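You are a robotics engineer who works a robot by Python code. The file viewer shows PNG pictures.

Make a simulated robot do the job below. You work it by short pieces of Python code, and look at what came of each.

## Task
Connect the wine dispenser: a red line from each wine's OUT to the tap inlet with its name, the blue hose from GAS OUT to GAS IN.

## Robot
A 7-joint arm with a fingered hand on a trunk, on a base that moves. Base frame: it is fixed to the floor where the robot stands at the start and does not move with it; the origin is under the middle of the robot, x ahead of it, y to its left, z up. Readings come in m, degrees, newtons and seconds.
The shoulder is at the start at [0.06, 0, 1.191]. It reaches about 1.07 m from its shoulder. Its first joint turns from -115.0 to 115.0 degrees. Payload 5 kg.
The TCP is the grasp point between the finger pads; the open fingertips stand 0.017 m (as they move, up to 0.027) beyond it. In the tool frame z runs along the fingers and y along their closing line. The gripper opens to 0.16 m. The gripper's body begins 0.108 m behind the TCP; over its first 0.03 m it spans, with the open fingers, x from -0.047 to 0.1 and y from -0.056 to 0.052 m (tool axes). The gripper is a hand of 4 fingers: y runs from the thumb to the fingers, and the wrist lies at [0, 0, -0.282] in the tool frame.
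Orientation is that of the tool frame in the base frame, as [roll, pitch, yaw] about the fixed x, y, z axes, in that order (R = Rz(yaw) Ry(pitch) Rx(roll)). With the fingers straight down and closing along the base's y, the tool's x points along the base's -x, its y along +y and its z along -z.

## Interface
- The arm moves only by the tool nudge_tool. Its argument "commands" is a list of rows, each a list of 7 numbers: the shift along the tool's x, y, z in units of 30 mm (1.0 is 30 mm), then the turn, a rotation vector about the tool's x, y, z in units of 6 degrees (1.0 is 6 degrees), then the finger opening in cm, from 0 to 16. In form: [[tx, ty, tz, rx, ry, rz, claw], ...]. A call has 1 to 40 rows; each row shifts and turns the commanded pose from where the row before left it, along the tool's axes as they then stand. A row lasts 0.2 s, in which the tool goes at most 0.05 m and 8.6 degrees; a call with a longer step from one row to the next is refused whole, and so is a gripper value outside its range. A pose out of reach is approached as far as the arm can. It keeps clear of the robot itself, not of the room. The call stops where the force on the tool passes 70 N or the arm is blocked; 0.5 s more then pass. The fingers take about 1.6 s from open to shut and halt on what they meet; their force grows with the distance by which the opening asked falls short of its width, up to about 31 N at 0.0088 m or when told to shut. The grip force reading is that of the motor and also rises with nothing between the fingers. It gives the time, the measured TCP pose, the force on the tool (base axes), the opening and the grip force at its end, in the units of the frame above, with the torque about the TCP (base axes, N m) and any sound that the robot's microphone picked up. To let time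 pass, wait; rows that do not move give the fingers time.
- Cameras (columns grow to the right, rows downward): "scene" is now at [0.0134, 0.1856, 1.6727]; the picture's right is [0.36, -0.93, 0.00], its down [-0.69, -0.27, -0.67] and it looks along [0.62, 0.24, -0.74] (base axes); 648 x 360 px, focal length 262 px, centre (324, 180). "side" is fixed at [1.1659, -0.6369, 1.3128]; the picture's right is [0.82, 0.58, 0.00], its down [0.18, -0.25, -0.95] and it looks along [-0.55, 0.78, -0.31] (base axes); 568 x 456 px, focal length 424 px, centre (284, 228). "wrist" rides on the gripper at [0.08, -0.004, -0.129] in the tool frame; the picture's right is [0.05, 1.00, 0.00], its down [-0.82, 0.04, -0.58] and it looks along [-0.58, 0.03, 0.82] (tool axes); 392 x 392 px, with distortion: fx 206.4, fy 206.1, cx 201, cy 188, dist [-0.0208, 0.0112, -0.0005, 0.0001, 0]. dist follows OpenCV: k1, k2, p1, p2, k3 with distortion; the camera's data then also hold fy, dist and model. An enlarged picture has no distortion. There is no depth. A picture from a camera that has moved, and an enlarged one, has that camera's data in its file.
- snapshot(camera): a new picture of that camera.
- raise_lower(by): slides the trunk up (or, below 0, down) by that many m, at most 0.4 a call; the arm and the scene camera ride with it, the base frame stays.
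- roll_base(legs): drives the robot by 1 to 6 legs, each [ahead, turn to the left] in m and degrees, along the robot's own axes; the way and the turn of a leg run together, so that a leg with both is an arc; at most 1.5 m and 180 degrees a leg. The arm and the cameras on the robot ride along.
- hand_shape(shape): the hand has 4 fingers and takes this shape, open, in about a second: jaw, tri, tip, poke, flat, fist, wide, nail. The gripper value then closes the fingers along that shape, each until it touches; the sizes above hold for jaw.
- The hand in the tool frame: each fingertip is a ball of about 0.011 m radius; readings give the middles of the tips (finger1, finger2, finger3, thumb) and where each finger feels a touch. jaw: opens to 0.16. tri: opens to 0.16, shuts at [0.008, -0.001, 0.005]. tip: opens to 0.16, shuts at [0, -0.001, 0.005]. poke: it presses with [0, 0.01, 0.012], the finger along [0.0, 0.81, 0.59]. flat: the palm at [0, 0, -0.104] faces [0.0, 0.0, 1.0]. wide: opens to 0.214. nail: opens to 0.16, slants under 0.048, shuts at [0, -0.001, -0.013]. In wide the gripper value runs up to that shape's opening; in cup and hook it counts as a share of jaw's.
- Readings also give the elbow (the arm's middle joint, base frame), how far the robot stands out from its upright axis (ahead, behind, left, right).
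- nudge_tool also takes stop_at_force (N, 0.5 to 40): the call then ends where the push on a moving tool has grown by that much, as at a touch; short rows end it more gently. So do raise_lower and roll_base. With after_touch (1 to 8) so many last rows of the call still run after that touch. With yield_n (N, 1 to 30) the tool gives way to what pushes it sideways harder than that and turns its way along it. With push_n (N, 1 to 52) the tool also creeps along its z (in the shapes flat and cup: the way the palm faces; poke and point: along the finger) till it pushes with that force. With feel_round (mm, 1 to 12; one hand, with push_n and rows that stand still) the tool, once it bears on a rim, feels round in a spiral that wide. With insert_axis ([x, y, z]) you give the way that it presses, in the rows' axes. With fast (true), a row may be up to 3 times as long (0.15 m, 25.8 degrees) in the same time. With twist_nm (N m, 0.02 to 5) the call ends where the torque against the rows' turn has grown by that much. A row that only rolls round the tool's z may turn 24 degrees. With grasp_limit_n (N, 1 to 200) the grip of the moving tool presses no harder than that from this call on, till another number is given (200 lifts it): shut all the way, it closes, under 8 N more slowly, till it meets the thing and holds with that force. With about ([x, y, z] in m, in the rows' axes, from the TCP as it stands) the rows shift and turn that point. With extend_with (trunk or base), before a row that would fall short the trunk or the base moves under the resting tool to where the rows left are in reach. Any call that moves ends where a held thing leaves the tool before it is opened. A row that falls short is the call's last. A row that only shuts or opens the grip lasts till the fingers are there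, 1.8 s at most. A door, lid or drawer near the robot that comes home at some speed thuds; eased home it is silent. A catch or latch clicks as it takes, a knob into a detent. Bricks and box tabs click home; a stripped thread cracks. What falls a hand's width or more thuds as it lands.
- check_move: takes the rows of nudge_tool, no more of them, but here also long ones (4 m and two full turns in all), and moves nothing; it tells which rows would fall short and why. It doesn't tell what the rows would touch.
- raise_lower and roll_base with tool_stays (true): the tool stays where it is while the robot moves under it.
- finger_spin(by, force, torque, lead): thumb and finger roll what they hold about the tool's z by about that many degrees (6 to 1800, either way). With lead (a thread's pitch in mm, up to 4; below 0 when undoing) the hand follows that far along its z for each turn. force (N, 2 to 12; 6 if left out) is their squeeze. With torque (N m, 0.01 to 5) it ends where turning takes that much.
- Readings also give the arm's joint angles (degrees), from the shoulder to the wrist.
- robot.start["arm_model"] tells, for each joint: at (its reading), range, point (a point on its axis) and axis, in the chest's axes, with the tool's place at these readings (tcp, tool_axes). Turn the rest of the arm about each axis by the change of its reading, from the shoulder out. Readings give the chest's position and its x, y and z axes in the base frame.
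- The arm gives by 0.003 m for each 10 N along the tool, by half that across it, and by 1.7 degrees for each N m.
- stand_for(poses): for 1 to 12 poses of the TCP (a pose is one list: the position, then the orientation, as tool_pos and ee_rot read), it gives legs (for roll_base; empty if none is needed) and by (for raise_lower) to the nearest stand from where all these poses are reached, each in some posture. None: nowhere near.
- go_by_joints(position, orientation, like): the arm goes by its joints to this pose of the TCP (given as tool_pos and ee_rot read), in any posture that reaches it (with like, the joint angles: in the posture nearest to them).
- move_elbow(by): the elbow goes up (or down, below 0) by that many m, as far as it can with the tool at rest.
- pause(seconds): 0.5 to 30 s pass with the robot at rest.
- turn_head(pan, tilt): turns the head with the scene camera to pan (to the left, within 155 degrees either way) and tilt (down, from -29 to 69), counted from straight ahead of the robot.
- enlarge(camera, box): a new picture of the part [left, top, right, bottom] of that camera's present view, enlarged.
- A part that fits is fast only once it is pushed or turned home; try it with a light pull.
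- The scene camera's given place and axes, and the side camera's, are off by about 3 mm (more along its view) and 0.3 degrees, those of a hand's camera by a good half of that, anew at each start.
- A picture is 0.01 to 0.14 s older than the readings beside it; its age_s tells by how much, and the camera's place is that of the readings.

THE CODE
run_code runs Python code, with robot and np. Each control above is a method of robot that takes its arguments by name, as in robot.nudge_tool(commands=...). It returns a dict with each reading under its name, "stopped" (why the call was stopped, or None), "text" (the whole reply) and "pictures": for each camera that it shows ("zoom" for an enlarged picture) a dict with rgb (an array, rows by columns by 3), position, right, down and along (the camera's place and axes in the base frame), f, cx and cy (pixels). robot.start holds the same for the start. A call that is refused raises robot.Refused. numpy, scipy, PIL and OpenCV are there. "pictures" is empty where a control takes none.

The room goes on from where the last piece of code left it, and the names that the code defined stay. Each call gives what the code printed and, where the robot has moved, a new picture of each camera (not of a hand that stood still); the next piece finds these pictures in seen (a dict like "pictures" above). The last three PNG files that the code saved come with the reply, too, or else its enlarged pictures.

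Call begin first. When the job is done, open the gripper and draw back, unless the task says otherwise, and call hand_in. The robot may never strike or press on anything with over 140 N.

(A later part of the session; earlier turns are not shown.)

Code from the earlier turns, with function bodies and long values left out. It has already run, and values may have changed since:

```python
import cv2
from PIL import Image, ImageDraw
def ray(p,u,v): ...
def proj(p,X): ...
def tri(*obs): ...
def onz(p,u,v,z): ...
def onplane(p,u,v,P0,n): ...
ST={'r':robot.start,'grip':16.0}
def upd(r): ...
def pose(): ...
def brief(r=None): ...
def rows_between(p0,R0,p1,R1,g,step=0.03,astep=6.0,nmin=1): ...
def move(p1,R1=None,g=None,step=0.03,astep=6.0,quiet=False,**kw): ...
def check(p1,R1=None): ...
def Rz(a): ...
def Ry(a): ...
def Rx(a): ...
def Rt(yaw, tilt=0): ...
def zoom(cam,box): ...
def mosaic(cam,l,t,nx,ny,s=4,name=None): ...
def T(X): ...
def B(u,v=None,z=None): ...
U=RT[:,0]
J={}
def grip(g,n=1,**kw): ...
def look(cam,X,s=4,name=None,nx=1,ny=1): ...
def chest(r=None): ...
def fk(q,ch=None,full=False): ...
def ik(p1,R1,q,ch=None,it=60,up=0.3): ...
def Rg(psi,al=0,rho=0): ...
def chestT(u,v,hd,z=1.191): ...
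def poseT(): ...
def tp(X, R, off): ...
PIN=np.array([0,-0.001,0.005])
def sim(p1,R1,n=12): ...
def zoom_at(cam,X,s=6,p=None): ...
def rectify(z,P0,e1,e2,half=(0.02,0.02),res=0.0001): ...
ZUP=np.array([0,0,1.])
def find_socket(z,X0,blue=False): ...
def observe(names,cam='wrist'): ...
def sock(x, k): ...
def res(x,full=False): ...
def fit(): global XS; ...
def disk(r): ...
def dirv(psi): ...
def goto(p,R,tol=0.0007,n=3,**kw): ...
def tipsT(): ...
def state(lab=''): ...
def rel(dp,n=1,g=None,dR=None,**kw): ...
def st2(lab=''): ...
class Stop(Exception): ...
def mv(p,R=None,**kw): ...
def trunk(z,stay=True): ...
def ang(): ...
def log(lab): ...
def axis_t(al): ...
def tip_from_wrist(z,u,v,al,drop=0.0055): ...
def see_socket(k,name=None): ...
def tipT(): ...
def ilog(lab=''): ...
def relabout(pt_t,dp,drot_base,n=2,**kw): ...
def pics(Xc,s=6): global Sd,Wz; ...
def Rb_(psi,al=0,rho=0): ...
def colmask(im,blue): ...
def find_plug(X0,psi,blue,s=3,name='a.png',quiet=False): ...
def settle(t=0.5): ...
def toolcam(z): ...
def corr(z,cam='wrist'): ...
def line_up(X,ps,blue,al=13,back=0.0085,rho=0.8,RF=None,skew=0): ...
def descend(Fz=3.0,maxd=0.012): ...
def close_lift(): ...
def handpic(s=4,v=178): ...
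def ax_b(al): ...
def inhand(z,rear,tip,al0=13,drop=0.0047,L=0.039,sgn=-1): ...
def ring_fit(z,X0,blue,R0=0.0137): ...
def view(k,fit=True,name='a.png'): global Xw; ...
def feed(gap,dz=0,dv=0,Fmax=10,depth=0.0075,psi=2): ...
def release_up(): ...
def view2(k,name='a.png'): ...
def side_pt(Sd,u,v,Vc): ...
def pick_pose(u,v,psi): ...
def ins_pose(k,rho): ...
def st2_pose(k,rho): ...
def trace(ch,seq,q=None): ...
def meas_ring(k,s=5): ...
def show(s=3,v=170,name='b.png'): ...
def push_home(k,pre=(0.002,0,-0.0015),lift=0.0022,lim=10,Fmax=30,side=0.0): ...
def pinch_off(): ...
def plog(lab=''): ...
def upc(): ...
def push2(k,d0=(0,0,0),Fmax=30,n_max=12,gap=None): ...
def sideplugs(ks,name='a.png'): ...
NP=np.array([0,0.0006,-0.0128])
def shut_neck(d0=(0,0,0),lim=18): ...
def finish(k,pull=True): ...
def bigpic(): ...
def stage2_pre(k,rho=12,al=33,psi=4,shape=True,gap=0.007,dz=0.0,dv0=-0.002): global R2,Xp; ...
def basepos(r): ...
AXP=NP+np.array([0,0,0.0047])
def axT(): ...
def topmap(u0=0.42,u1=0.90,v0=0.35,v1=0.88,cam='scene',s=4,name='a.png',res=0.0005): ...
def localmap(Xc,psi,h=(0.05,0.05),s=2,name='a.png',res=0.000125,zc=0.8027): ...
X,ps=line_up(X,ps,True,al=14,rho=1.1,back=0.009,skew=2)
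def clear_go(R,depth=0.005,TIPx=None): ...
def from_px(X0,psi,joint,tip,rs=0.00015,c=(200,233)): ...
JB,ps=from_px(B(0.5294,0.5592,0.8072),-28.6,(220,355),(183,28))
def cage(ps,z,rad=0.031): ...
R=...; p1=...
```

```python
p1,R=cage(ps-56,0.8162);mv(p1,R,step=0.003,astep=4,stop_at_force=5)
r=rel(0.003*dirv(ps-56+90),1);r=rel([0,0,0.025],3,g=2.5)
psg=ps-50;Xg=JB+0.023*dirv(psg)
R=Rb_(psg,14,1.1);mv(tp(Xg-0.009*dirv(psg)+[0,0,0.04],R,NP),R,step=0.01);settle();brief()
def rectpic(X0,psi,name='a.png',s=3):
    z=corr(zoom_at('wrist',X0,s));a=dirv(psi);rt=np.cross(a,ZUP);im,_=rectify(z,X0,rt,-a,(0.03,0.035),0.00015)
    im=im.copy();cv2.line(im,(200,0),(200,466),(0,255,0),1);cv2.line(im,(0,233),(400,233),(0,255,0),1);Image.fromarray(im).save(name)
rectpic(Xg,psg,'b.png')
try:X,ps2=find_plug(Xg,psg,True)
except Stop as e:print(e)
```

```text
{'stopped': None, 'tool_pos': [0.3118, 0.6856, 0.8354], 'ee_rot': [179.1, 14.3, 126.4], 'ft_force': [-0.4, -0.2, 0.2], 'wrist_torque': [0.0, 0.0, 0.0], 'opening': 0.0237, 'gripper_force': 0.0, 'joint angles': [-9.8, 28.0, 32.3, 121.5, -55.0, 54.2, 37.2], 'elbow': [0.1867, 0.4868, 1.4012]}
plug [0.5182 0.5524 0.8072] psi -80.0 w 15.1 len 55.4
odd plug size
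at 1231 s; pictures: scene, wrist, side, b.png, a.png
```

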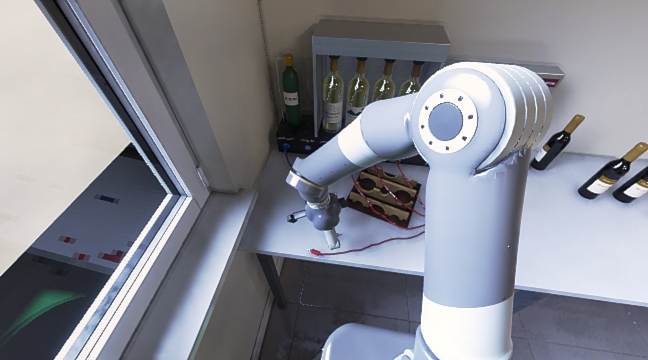

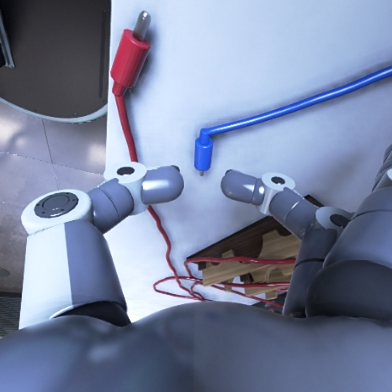

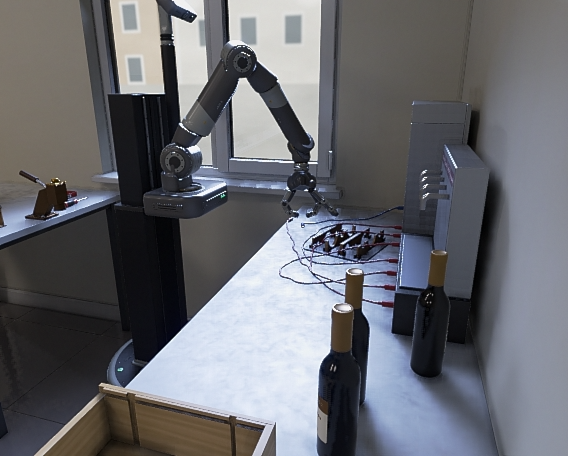

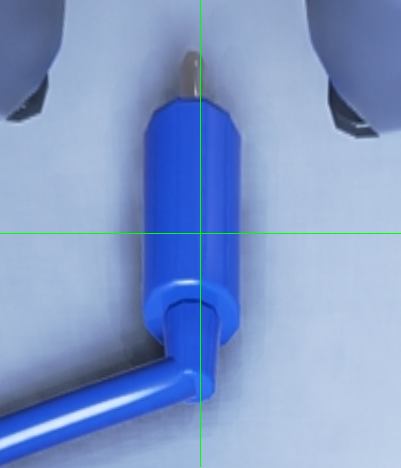

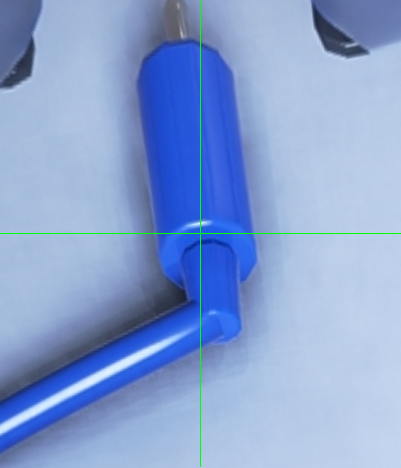

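```python
X=Xg+0.0012*dirv(psg+90);ps=psg
Rp=Rb_(ps+2,14,1.1);G=X-0.009*dirv(ps)
mv(tp([G[0],G[1],0.832],Rp,NP),Rp,step=0.01,g=2.5)
mv(tp([G[0],G[1],0.8185],Rp,NP),Rp,step=0.006,stop_at_force=4);settle();rectpic(X,ps,'a.png')
p,R=pose();d=G-(p+R@NP);d[2]=0;print('residual mm',np.round([d@dirv(ps)*1000,d@dirv(ps+90)*1000],1))
r=grip(2.0);z=show(name='b.png')
```

```text
residual mm [0.1 1.9]
at 1234 s; pictures: scene, wrist, side, a.png, b.png
```

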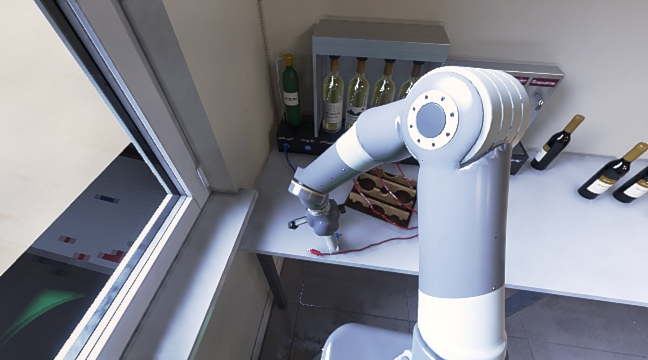

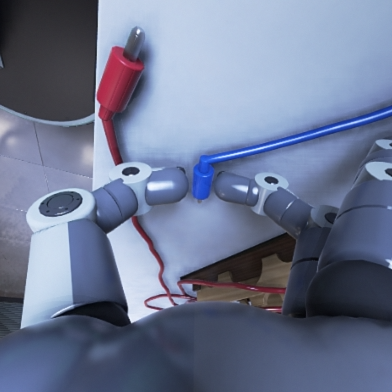

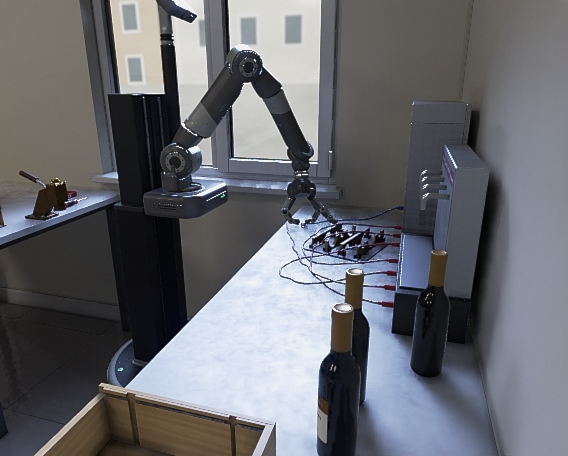

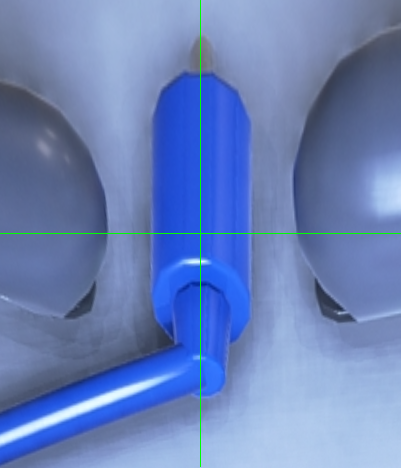

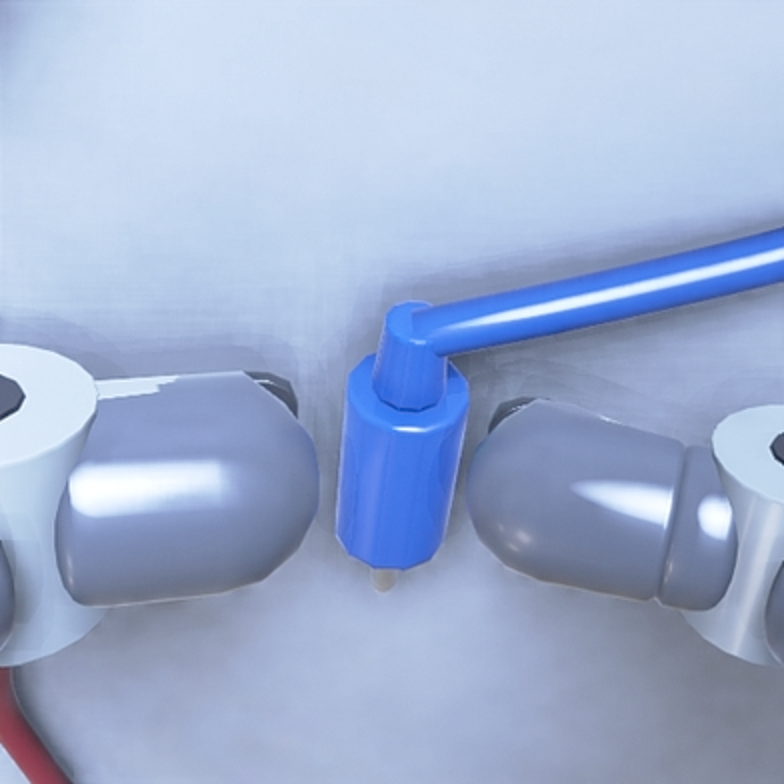

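```python
r=rel(0.002*dirv(ps)+0.0009*dirv(ps+90),1);descend(3.5);z=show(name='c.png')
close_lift();z=bigpic()
```

```text
down F [0.3, -0.3, 5.1] op 0.0214 gf 0.1 z [ 8.9 11.5 23.6 14. ] tips [0.0005, 0.0208, -0.0121] [-0.0002, -0.0222, -0.0153] touch [[0.0333, 0.1246, -0.0057], [0.0059, 0.0143, -0.0021], None, [0.0081, -0.0145, -0.003]]
shut t 1238.6 op 0.0105 gf 4.9 F [0.4, 1.3, 2.5] [12.  14.5] [([2.1, -8.7, 1.4], 16), ([0.2, 10.3, 4.1], 22)]
lift t 1239.9 op 0.0097 gf 3.3 F [-0.4, -0.2, -0.3] [39.7 41. ] [([1.3, -8.8, 3.6], 24), ([-0.3, 9.3, 3.9], 23)]
full t 1241.0 op 0.0085 gf 13.9 F [0.3, 1.1, -0.7] [39.  41.2] [([0.4, -8.9, 2.3], 15), ([-0.2, 8.6, 4.0], 25)]
wait t 1242.5 op 0.0085 gf 14.0 F [-0.3, -0.3, -0.6] [39.  41.2] [([1.5, -8.2, 1.1], 13), ([-0.7, 8.9, 4.1], 25)]
at 1242 s; pictures: scene, wrist, side, c.png, b.png, a.png
```

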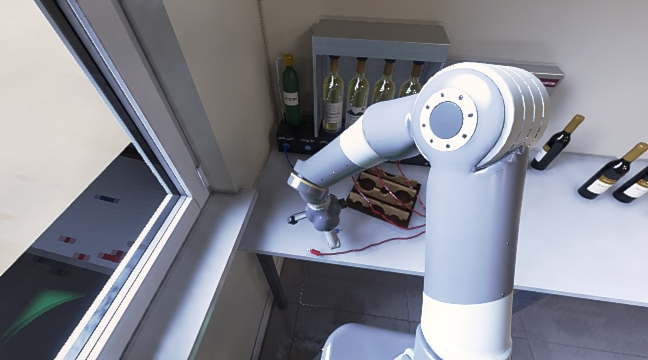

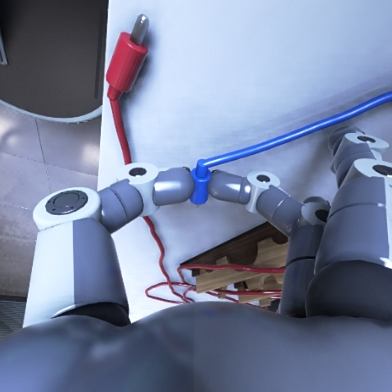

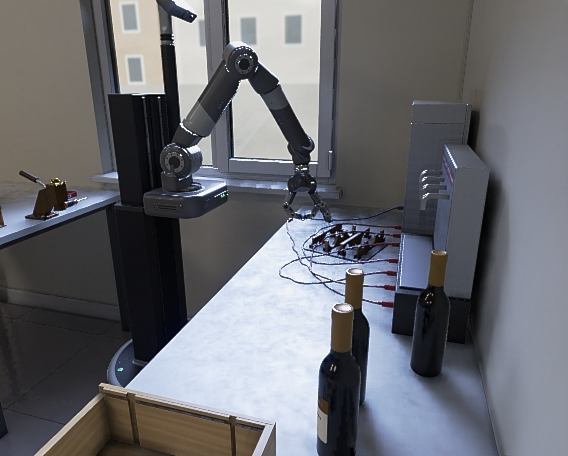

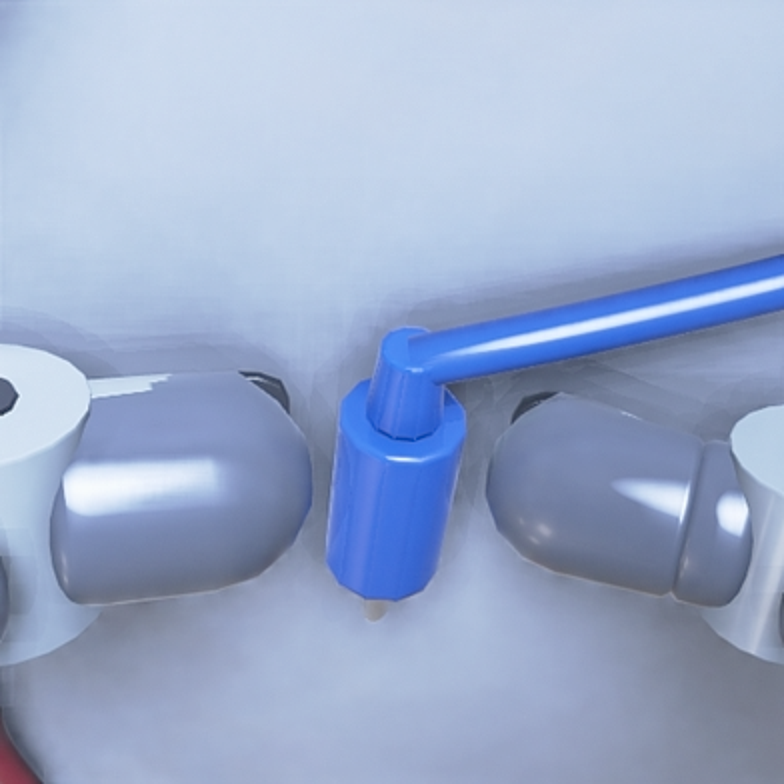

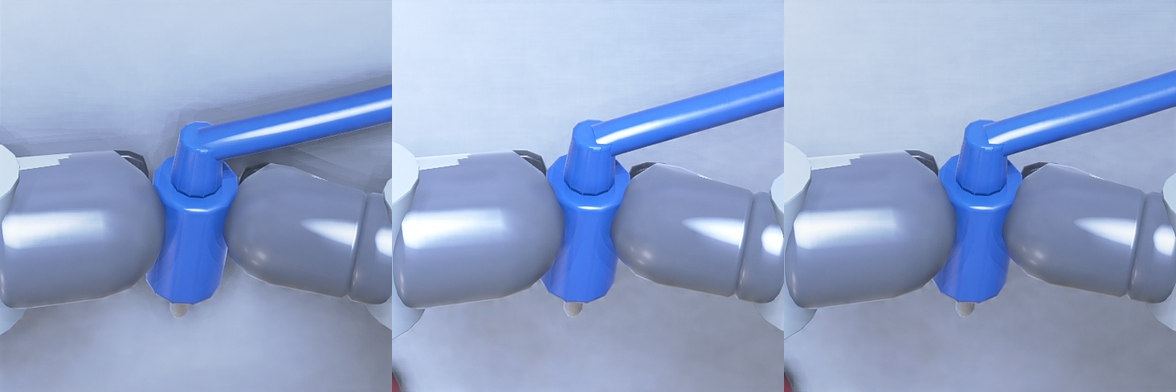

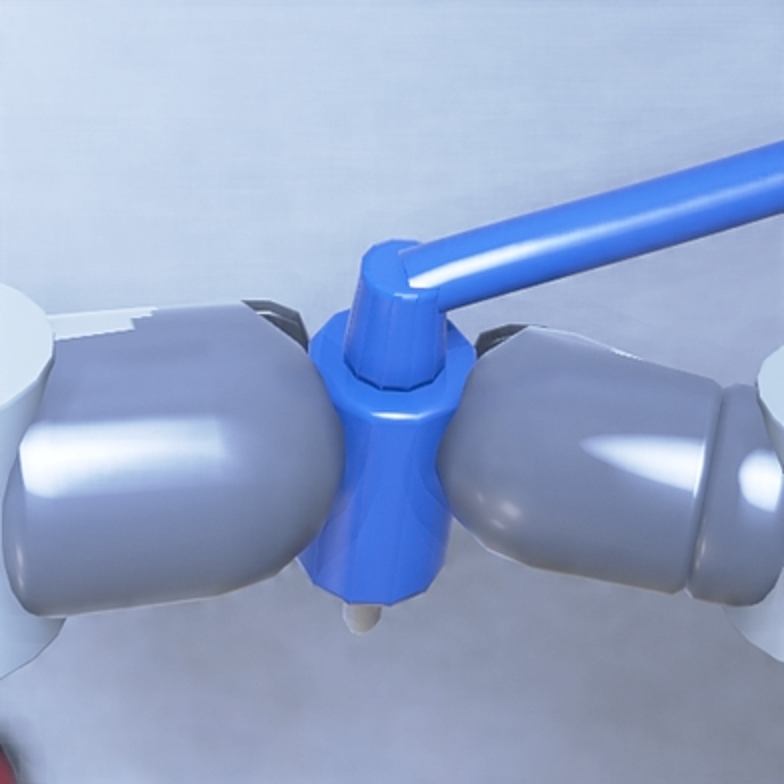

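```python
TIP,al=inhand(z,(196,181.5),(180.5,312),al0=14)
k='GI';Xs=B(J[k])
for u,v,h,yaw,rho in [(0.56,0.54,0.885,-72,2),(0.66,0.55,0.895,-58,4)]:
    R=Rb_(yaw,14,rho);p1=tp(B(u,v,h),R,NP);sim(p1,R);mv(p1,R,step=0.010,astep=3);log('go')
z=show(1.5,150,'a.png');s1=look('scene',B(0.68,0.66,0.82),4,'b.png')
```

```text
al_eff 14.0 skew -2.0 tip [-0.0329 -0.0011  0.0003] tip ahead of pinch 35.1 fit 0.07
sim [ -5.  26.  34. 116. -54.  59.  28.] 0.0 0.0
go t 1244.2 op 0.0084 gf 14.0 F [-0.8, -0.4, 0.4] [85.3 87.1] [([1.5, -9.5, 1.9], 14), ([0.3, 8.9, 3.9], 24)]
sim [ -3.  33.  33. 103. -58.  60.   9.] 0.0 0.0
go t 1246.8 op 0.0084 gf 14.1 F [-0.4, 0.1, 0.2] [96.8 97.4] [([1.6, -9.0, 2.2], 17), ([-0.2, 8.9, 3.5], 21)]
at 1247 s; pictures: scene, wrist, side, a.png, b.png
```

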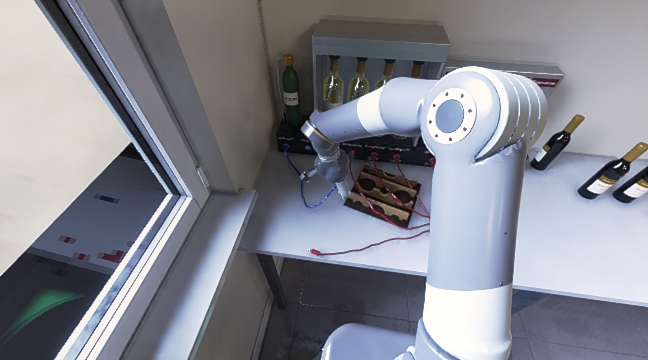

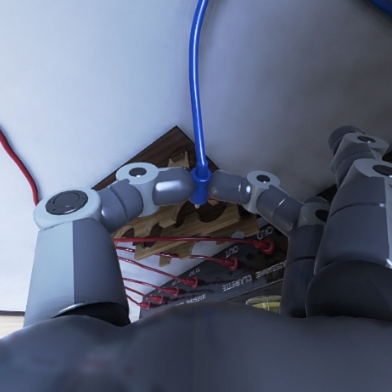

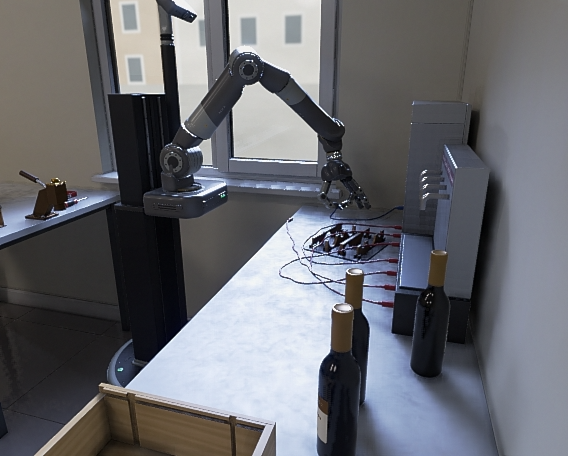

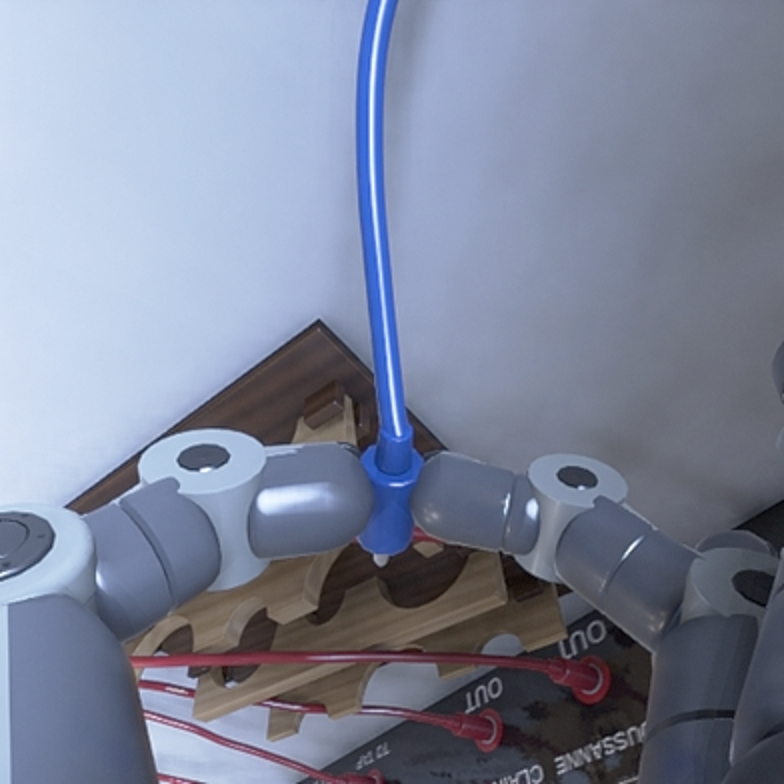

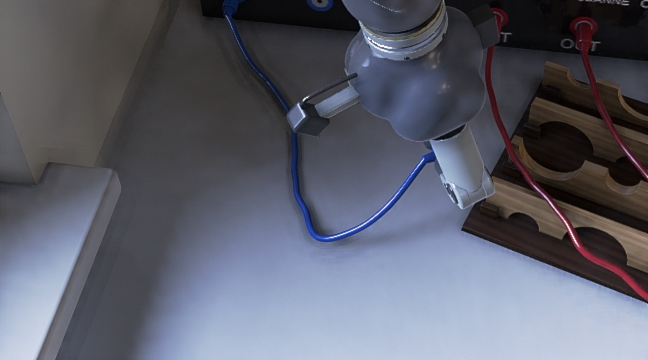

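```python
for u,v,h,yaw,rho in [(0.76,0.61,0.895,-25,10)]:
    R=Rb_(yaw,14,rho);p1=tp(B(u,v,h),R,NP);sim(p1,R);mv(p1,R,step=0.010,astep=3);log('go')
Ri=Rb_(8,15,18);p1=tp(Xs-0.035*U+[0,0,0.035],Ri,TIP);sim(p1,Ri);mv(p1,Ri,step=0.010,astep=3,stop_at_force=5);log('above')
z=bigpic();s1=look('scene',B(0.72,0.68,0.82),4,'b.png')
```

```text
sim [  1.  44.  39.  89. -59.  52. -23.] 0.0 0.0
go t 1249.8 op 0.0068 gf 13.2 F [-0.3, -0.1, -1.6] [97.2 93.4] [([-0.1, -6.1, 1.8], 16), ([0.1, 8.8, 3.9], 24)]
sim [  3.  62.  52.  69. -57.  55. -67.] 0.0 0.0
above t 1254.7 op 0.0068 gf 14.1 F [-0.7, -0.8, -0.1] [80.4 72.7] [([0.0, -6.6, 2.5], 21), ([0.1, 9.3, 4.3], 25)]
at 1255 s; pictures: scene, wrist, side, a.png, b.png
```

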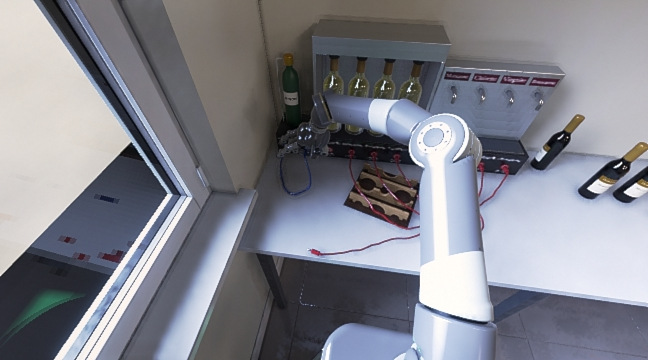

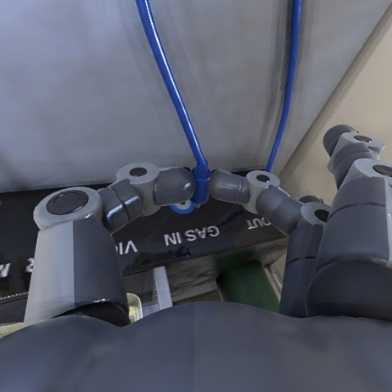

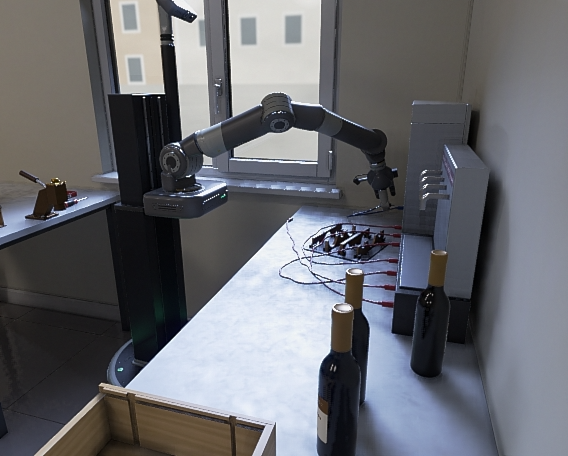

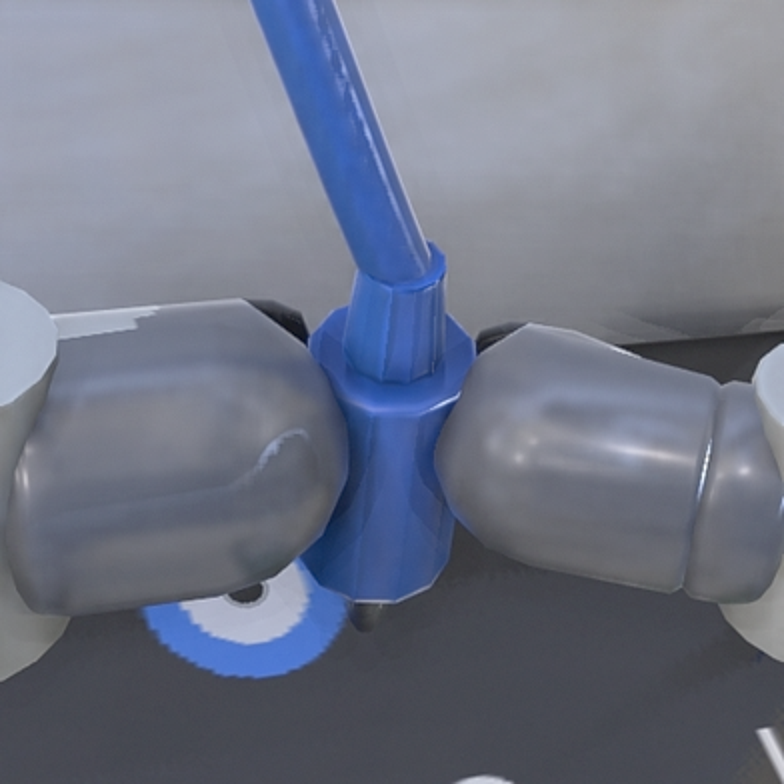

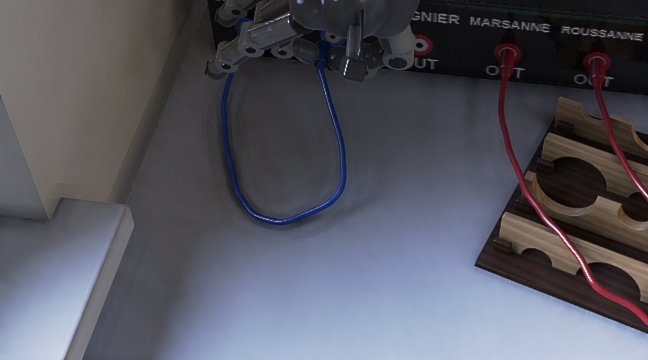

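```python
TIP,al=inhand(z,(196,180),(183,311.5),al0=14)
Ri=Rb_(7,15,18)
mv(tp(Xs-0.010*U+[0,0,0.001],Ri,TIP),Ri,step=0.006,stop_at_force=3);settle();ilog('pre');print(np.round(tipsT(),3),ST['r'].get('touch'))
view(k)
def pinpic(name='b.png'):
    z=handpic(6,205);Image.fromarray(np.clip((z['rgb']/255.)**0.6*255,0,255).astype('u1')).resize((784,784),Image.BICUBIC).save(name)
pinpic()
```

```text
al_eff 14.0 skew -1.2 tip [-0.0327 -0.0006  0.0002] tip ahead of pinch 34.9 fit 0.06
pre tip-sock [-11.1  -1.5   1.8] F [ 0.1 -0.4 -0.2] M [-0.   -0.03  0.01] gf 13.9 op 0.0068 sp [0.0942, 0.0046] [([0.5, -6.1, 2.6], 23), ([-0.3, 9.0, 3.9], 23)]
[[0.809 0.785 0.852]
 [0.844 0.704 0.849]
 [0.867 0.787 0.865]
 [0.848 0.675 0.842]] [None, [0.0011, 0.0065, -0.0097], None, [-0.0001, -0.0083, -0.0099]]
ring inliers 101 of 101
tip - ring (wrist) mm [-11.1  -0.7   1.6] ring - J [-0.  -0.8  0.2]
at 1257 s; pictures: scene, wrist, side, a.png, b.png
```

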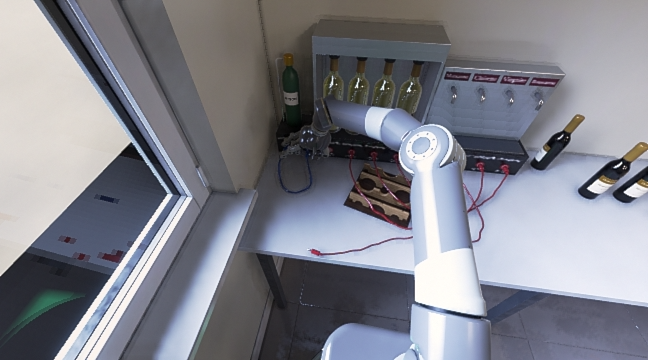

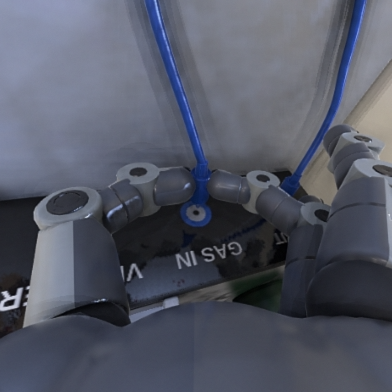

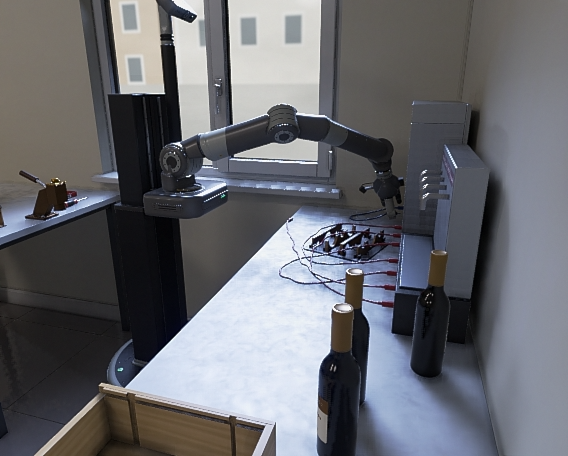

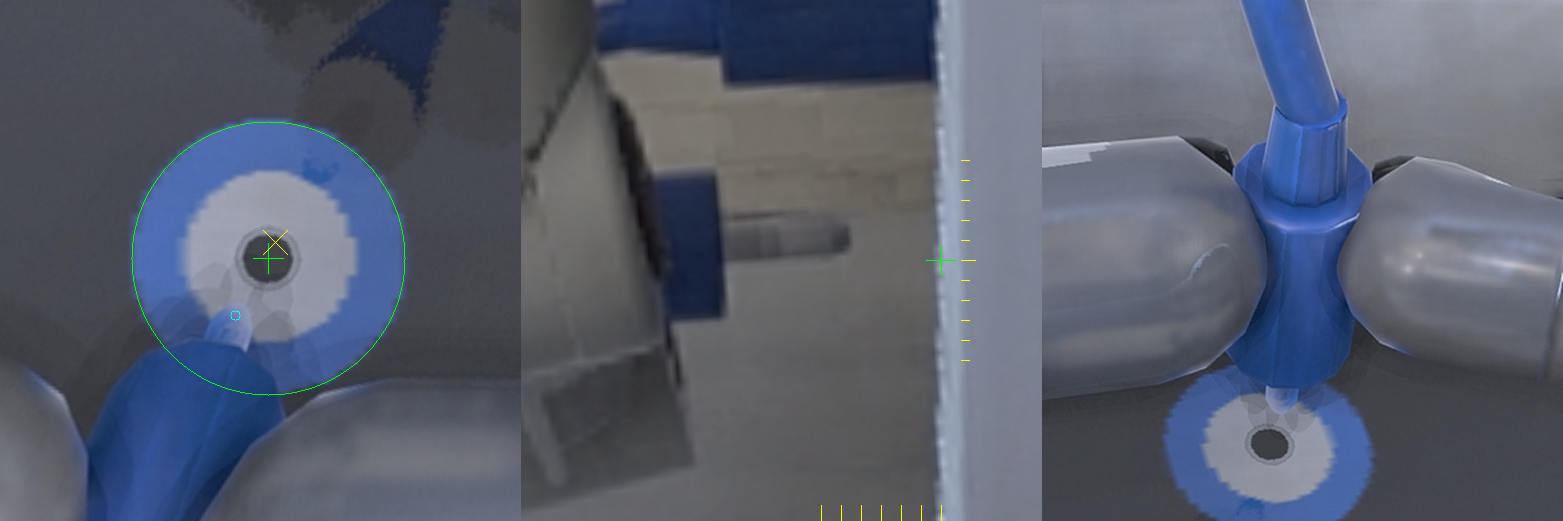

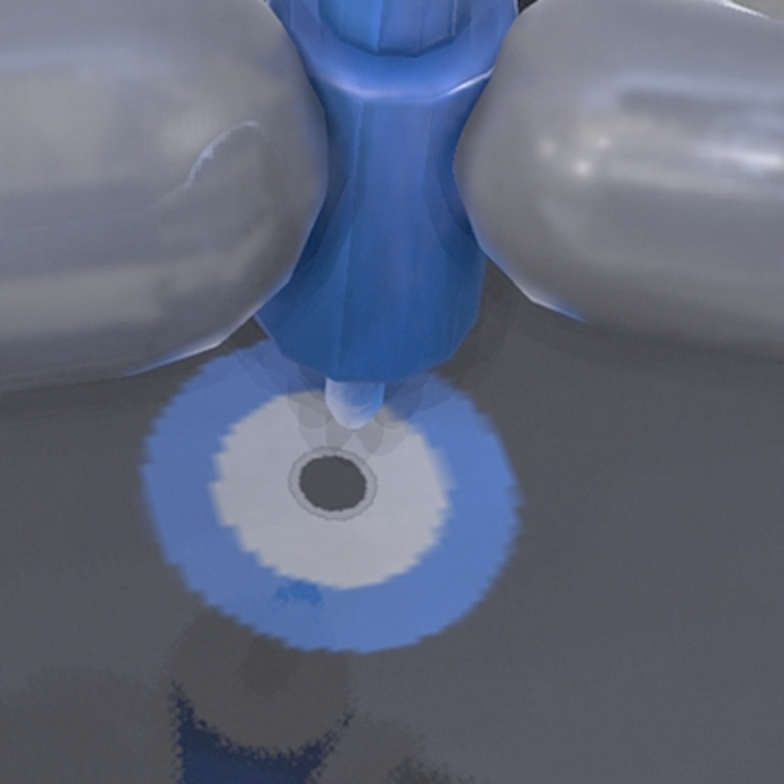

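```python
r=rel(B(0.0086,0.0011,-0.002),3);settle();ilog('near');print(ST['r'].get('touch'));view(k);pinpic()
```

```text
near tip-sock [-1.9  0.2 -0.4] F [-0.2 -0.1 -0.4] M [-0.03  0.04  0.  ] gf 14.2 op 0.0067 sp [0.0942, 0.0046] [([0.6, -7.0, 1.8], 15), ([-0.1, 9.5, 3.6], 21)]
[None, [0.0012, 0.0056, -0.0105], None, [0.0001, -0.0078, -0.0102]]
ring inliers 101 of 101
tip - ring (wrist) mm [-1.9  0.3 -1.4] ring - J [-0.  -0.1  1. ]
at 1259 s; pictures: scene, wrist, side, a.png, b.png
```

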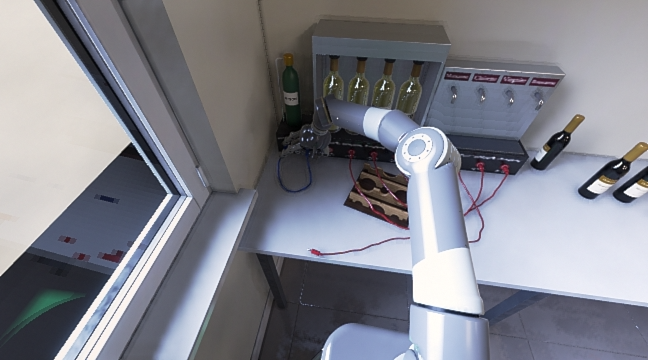

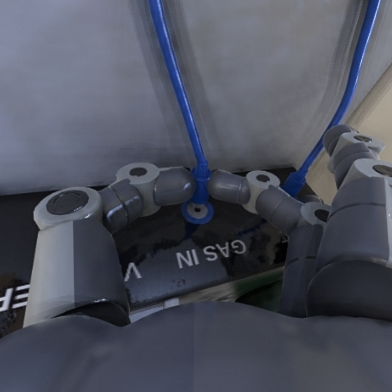

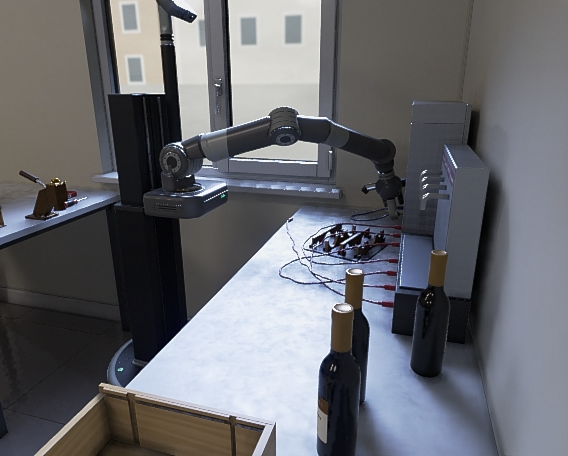

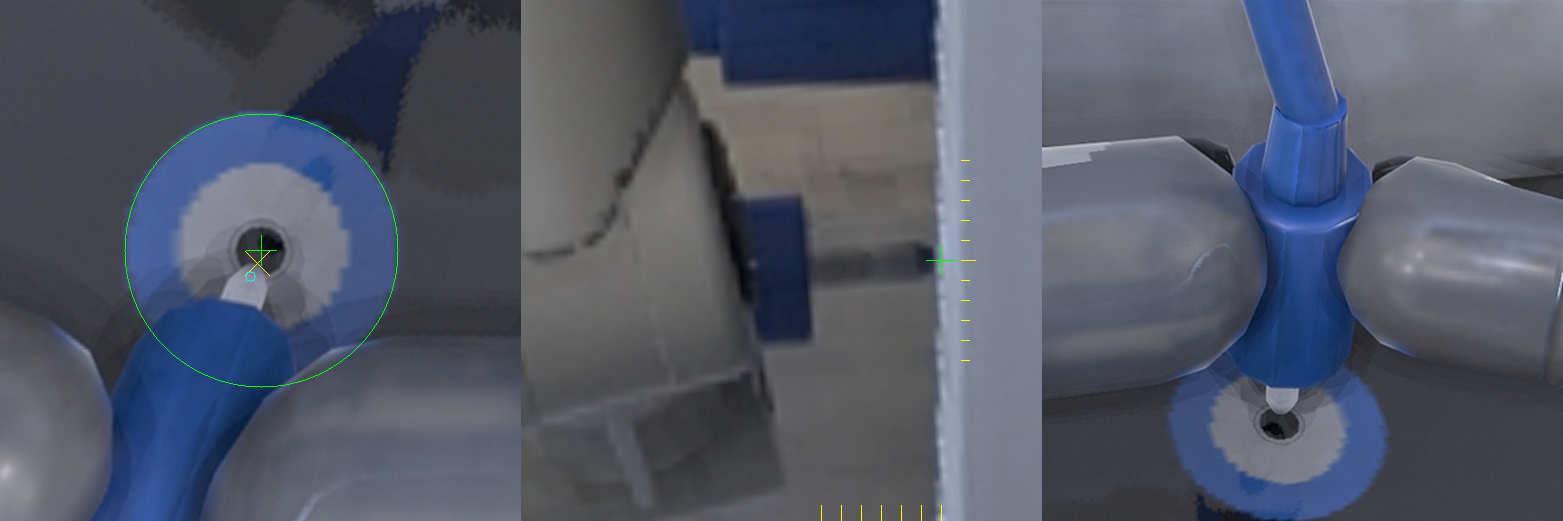

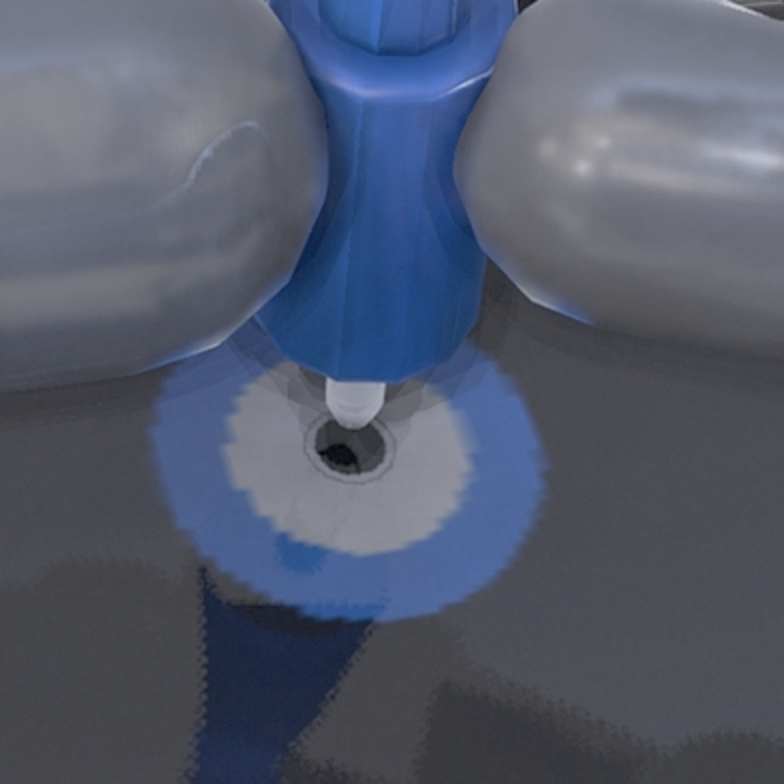

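```python
feed(0.0023,dz=0.0006,dv=0.0001,psi=3,depth=0.0075,Fmax=9);print(ST['r'].get('touch'));view(k)
```

```text
0 depth 1.3 F [ 0.   0.1 -0.3] M [-0.03  0.02  0.02] gf 13.9 0.0067 [([0.6, -5.9, 2.1], 20), ([0.2, 8.8, 3.3], 21)] 
1 depth 2.9 F [-1.4 -1.   0.4] M [-0.03 -0.05  0.07] gf 25.8 0.0062 [([-0.6, -6.8, 2.7], 22), ([-1.9, 9.0, 5.0], 31)] spare
2 depth 3.2 F [-4.9 -2.2  0.4] M [ 0.06 -0.1   0.16] gf 31.1 0.0055 [([-3.1, -6.8, 5.8], 44), ([-2.8, 9.4, 6.7], 38)] spare
3 depth 3.5 F [-5.4 -2.6  0.2] M [ 0.03 -0.17  0.28] gf 31.2 0.0054 [([-3.2, -6.3, 5.1], 44), ([-3.5, 9.1, 6.9], 40)] spare
4 depth 5.3 F [-9.6 -4.6  0.3] M [ 0.1  -0.24  0.44] gf 30.7 0.0054 [([-2.7, -7.8, 4.7], 35), ([-3.9, 9.0, 6.7], 41)] spare
[None, [-0.0021, 0.0048, -0.0076], [-0.0373, 0.0945, 0.0065], [-0.0037, -0.0083, -0.0071]]
ring inliers 77 of 92
tip - ring (wrist) mm [ 5.7  2.  -2.3] ring - J [ 0.  -0.2  1.5]
at 1262 s; pictures: scene, wrist, side, a.png
```

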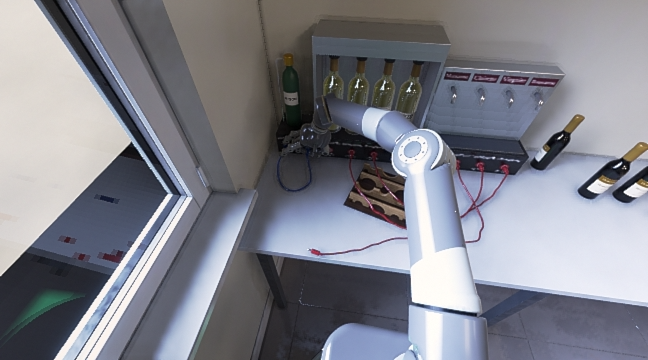

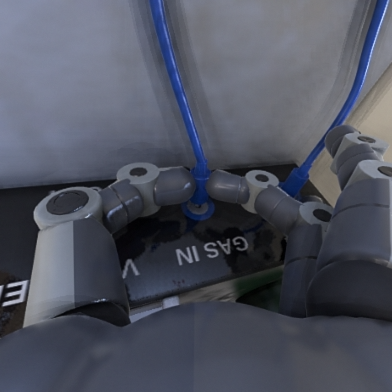

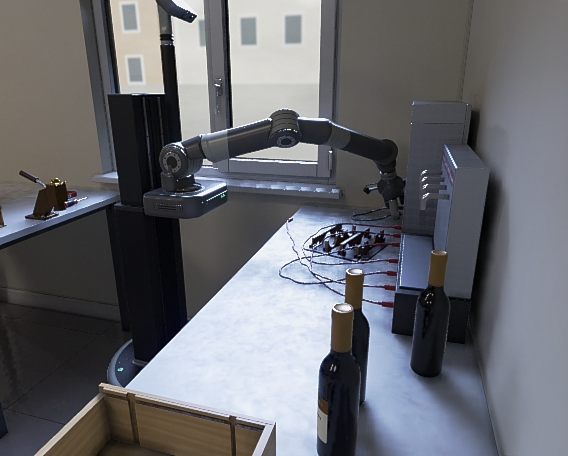

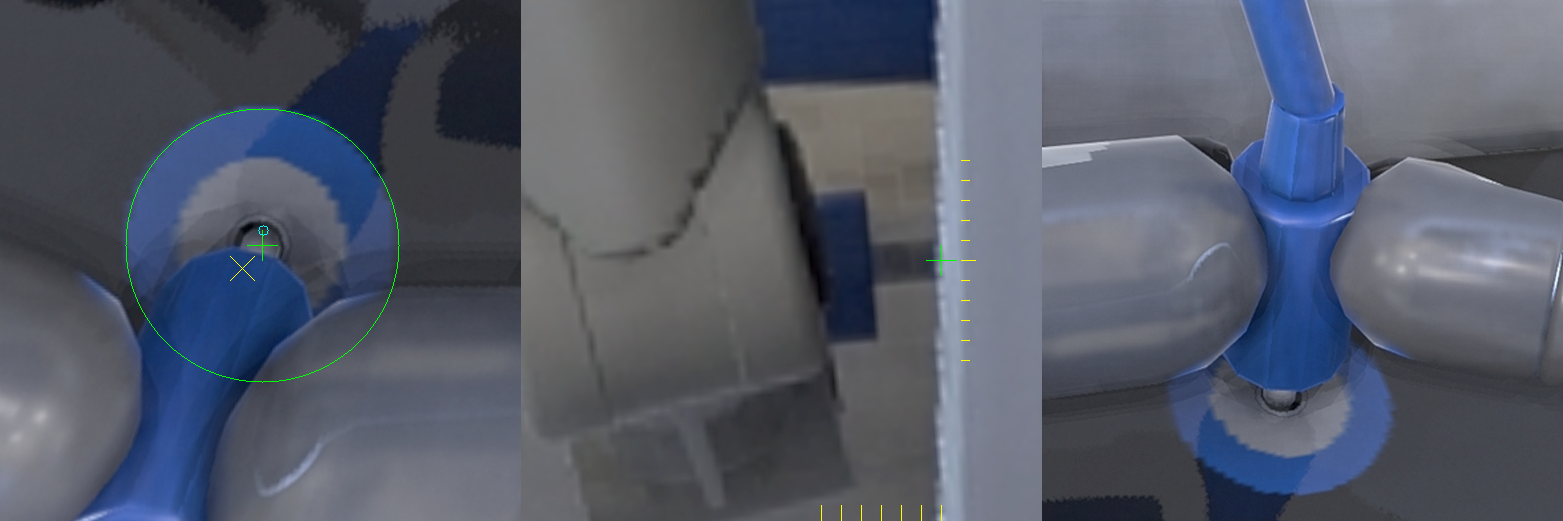

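```python
r=relabout(AXP,B(0,0,0.0006),[0,0,2.5],2);ilog('yawed');print(r.get('touch'))
for i in range(2):
    if -T(r['ft_force'])[0]>9.5:break
    r=rel(0.001*U,1);ilog(i);print(r.get('touch'))
view(k)
```

```text
yawed tip-sock [ 5.2  2.1 -1.2] F [-7.3 -3.4 -1.6] M [ 0.02 -0.02 -0.06] gf 30.6 op 0.0054 sp [0.0945, 0.0046] [([-1.9, -7.5, 4.0], 31), ([-3.5, 8.9, 6.5], 40)]
[None, [-0.0013, 0.0051, -0.0083], None, [-0.0033, -0.0084, -0.0073]]
0 tip-sock [ 5.4  2.  -1.2] F [-8.3 -3.5 -0.8] M [ 0.02 -0.07 -0.04] gf 30.9 op 0.0054 sp [0.0945, 0.0046] [([-1.7, -7.8, 4.3], 31), ([-3.2, 9.4, 7.2], 40)]
[None, [-0.0011, 0.0048, -0.008], [-0.0393, 0.0933, 0.0069], [-0.003, -0.0079, -0.0066]]
1 tip-sock [ 5.6  2.4 -0.8] F [-9.2 -3.3 -0.8] M [ 0.06 -0.08  0.04] gf 31.3 op 0.0054 sp [0.0945, 0.0046] [([-1.3, -7.7, 4.5], 31), ([-3.7, 8.8, 5.9], 38)]
[None, [-0.0007, 0.0049, -0.0078], [-0.0387, 0.0924, 0.0059], [-0.0035, -0.0085, -0.0079]]
ring inliers 88 of 93
tip - ring (wrist) mm [ 5.6  1.8 -1.1] ring - J [0.  0.6 0.3]
at 1264 s; pictures: scene, wrist, side, a.png
```

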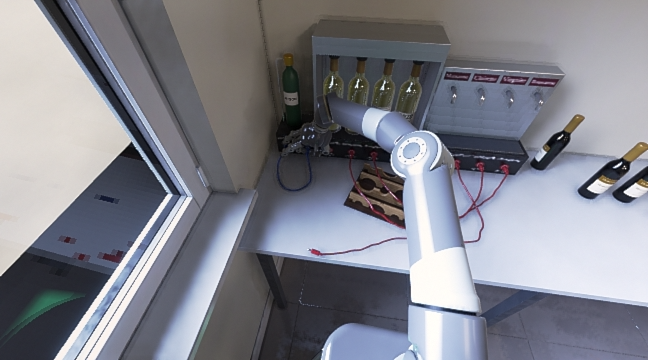

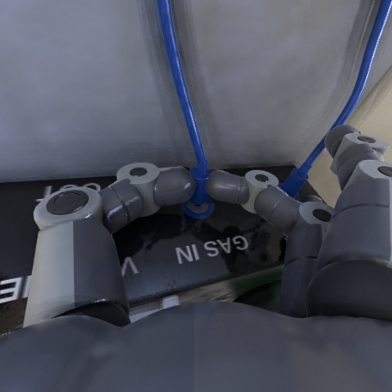

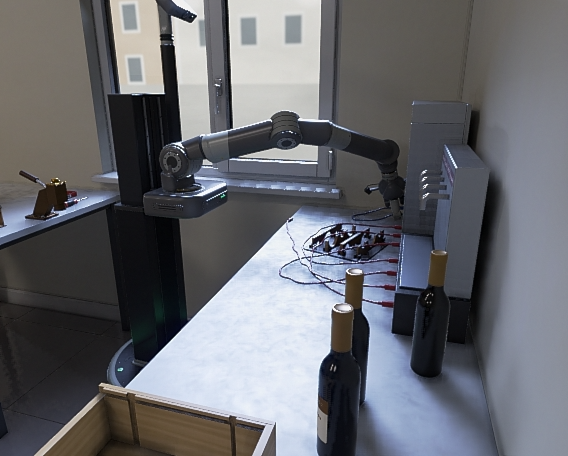

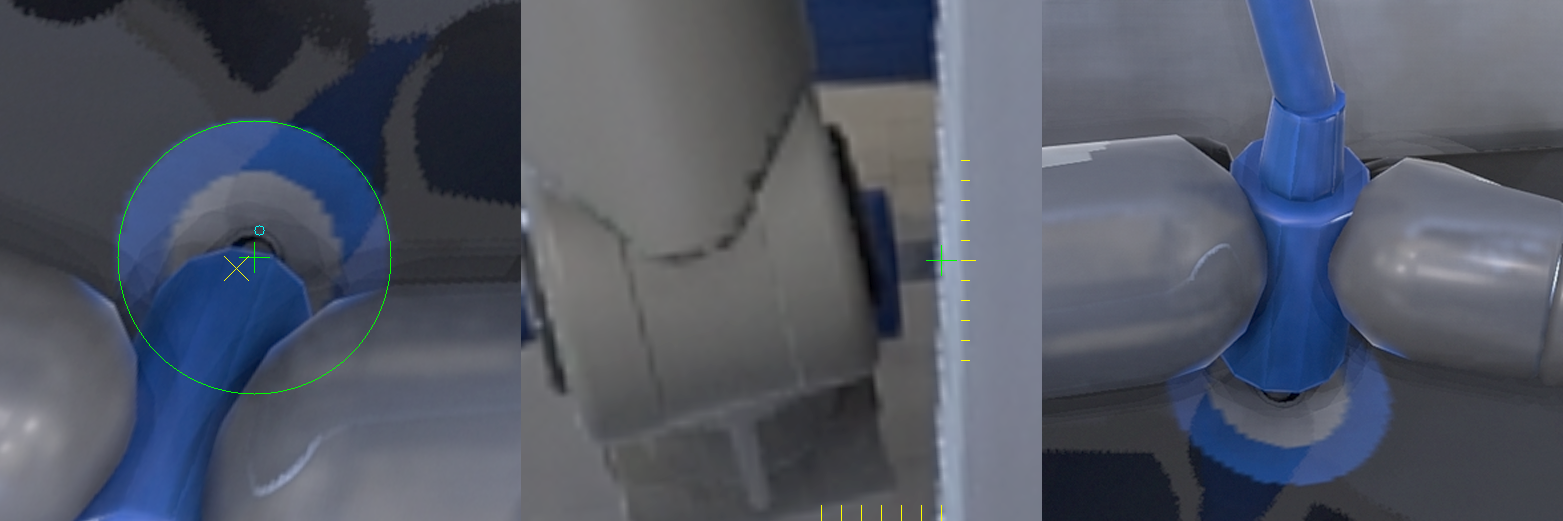

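```python
r=rel(B(-0.0003,-0.001,0),1);release_up();settle();sideplugs([k],'b.png')
R2=Rb_(4,31,18);sim(tp(Xs-0.07*U+[0,0,0.075],R2,PIN),R2);sim(tp(Xs-0.043*U,R2,PIN),R2)
stage2_pre(k,18,al=31,gap=0.0065,dz=-0.0005,dv0=-0.002);print(ST['r']['joint angles'])
```

```text
open F [-0.14, -0.23, -0.06] None
sim [  0.  46.  42.  88. -64.  31. -31.] 0.0 0.0
sim [ -4.  54.  36.  83. -67.  26. -28.] 0.0 0.0
ring inliers 80 of 84
ring-J [ 0.  -0.4  0.4]
pre pinchC-sock [-40.6  -1.6   0.1] F [0.1 0.4 0.3] M [-0.   -0.01  0.02] gf 0.0 op 0.0244 yc -0.9 ('no touch', None)  []
[-1.6, 54.8, 38.1, 83.1, -70.2, 26.5, -27.0]
at 1278 s; pictures: scene, wrist, side, b.png, a.png
```

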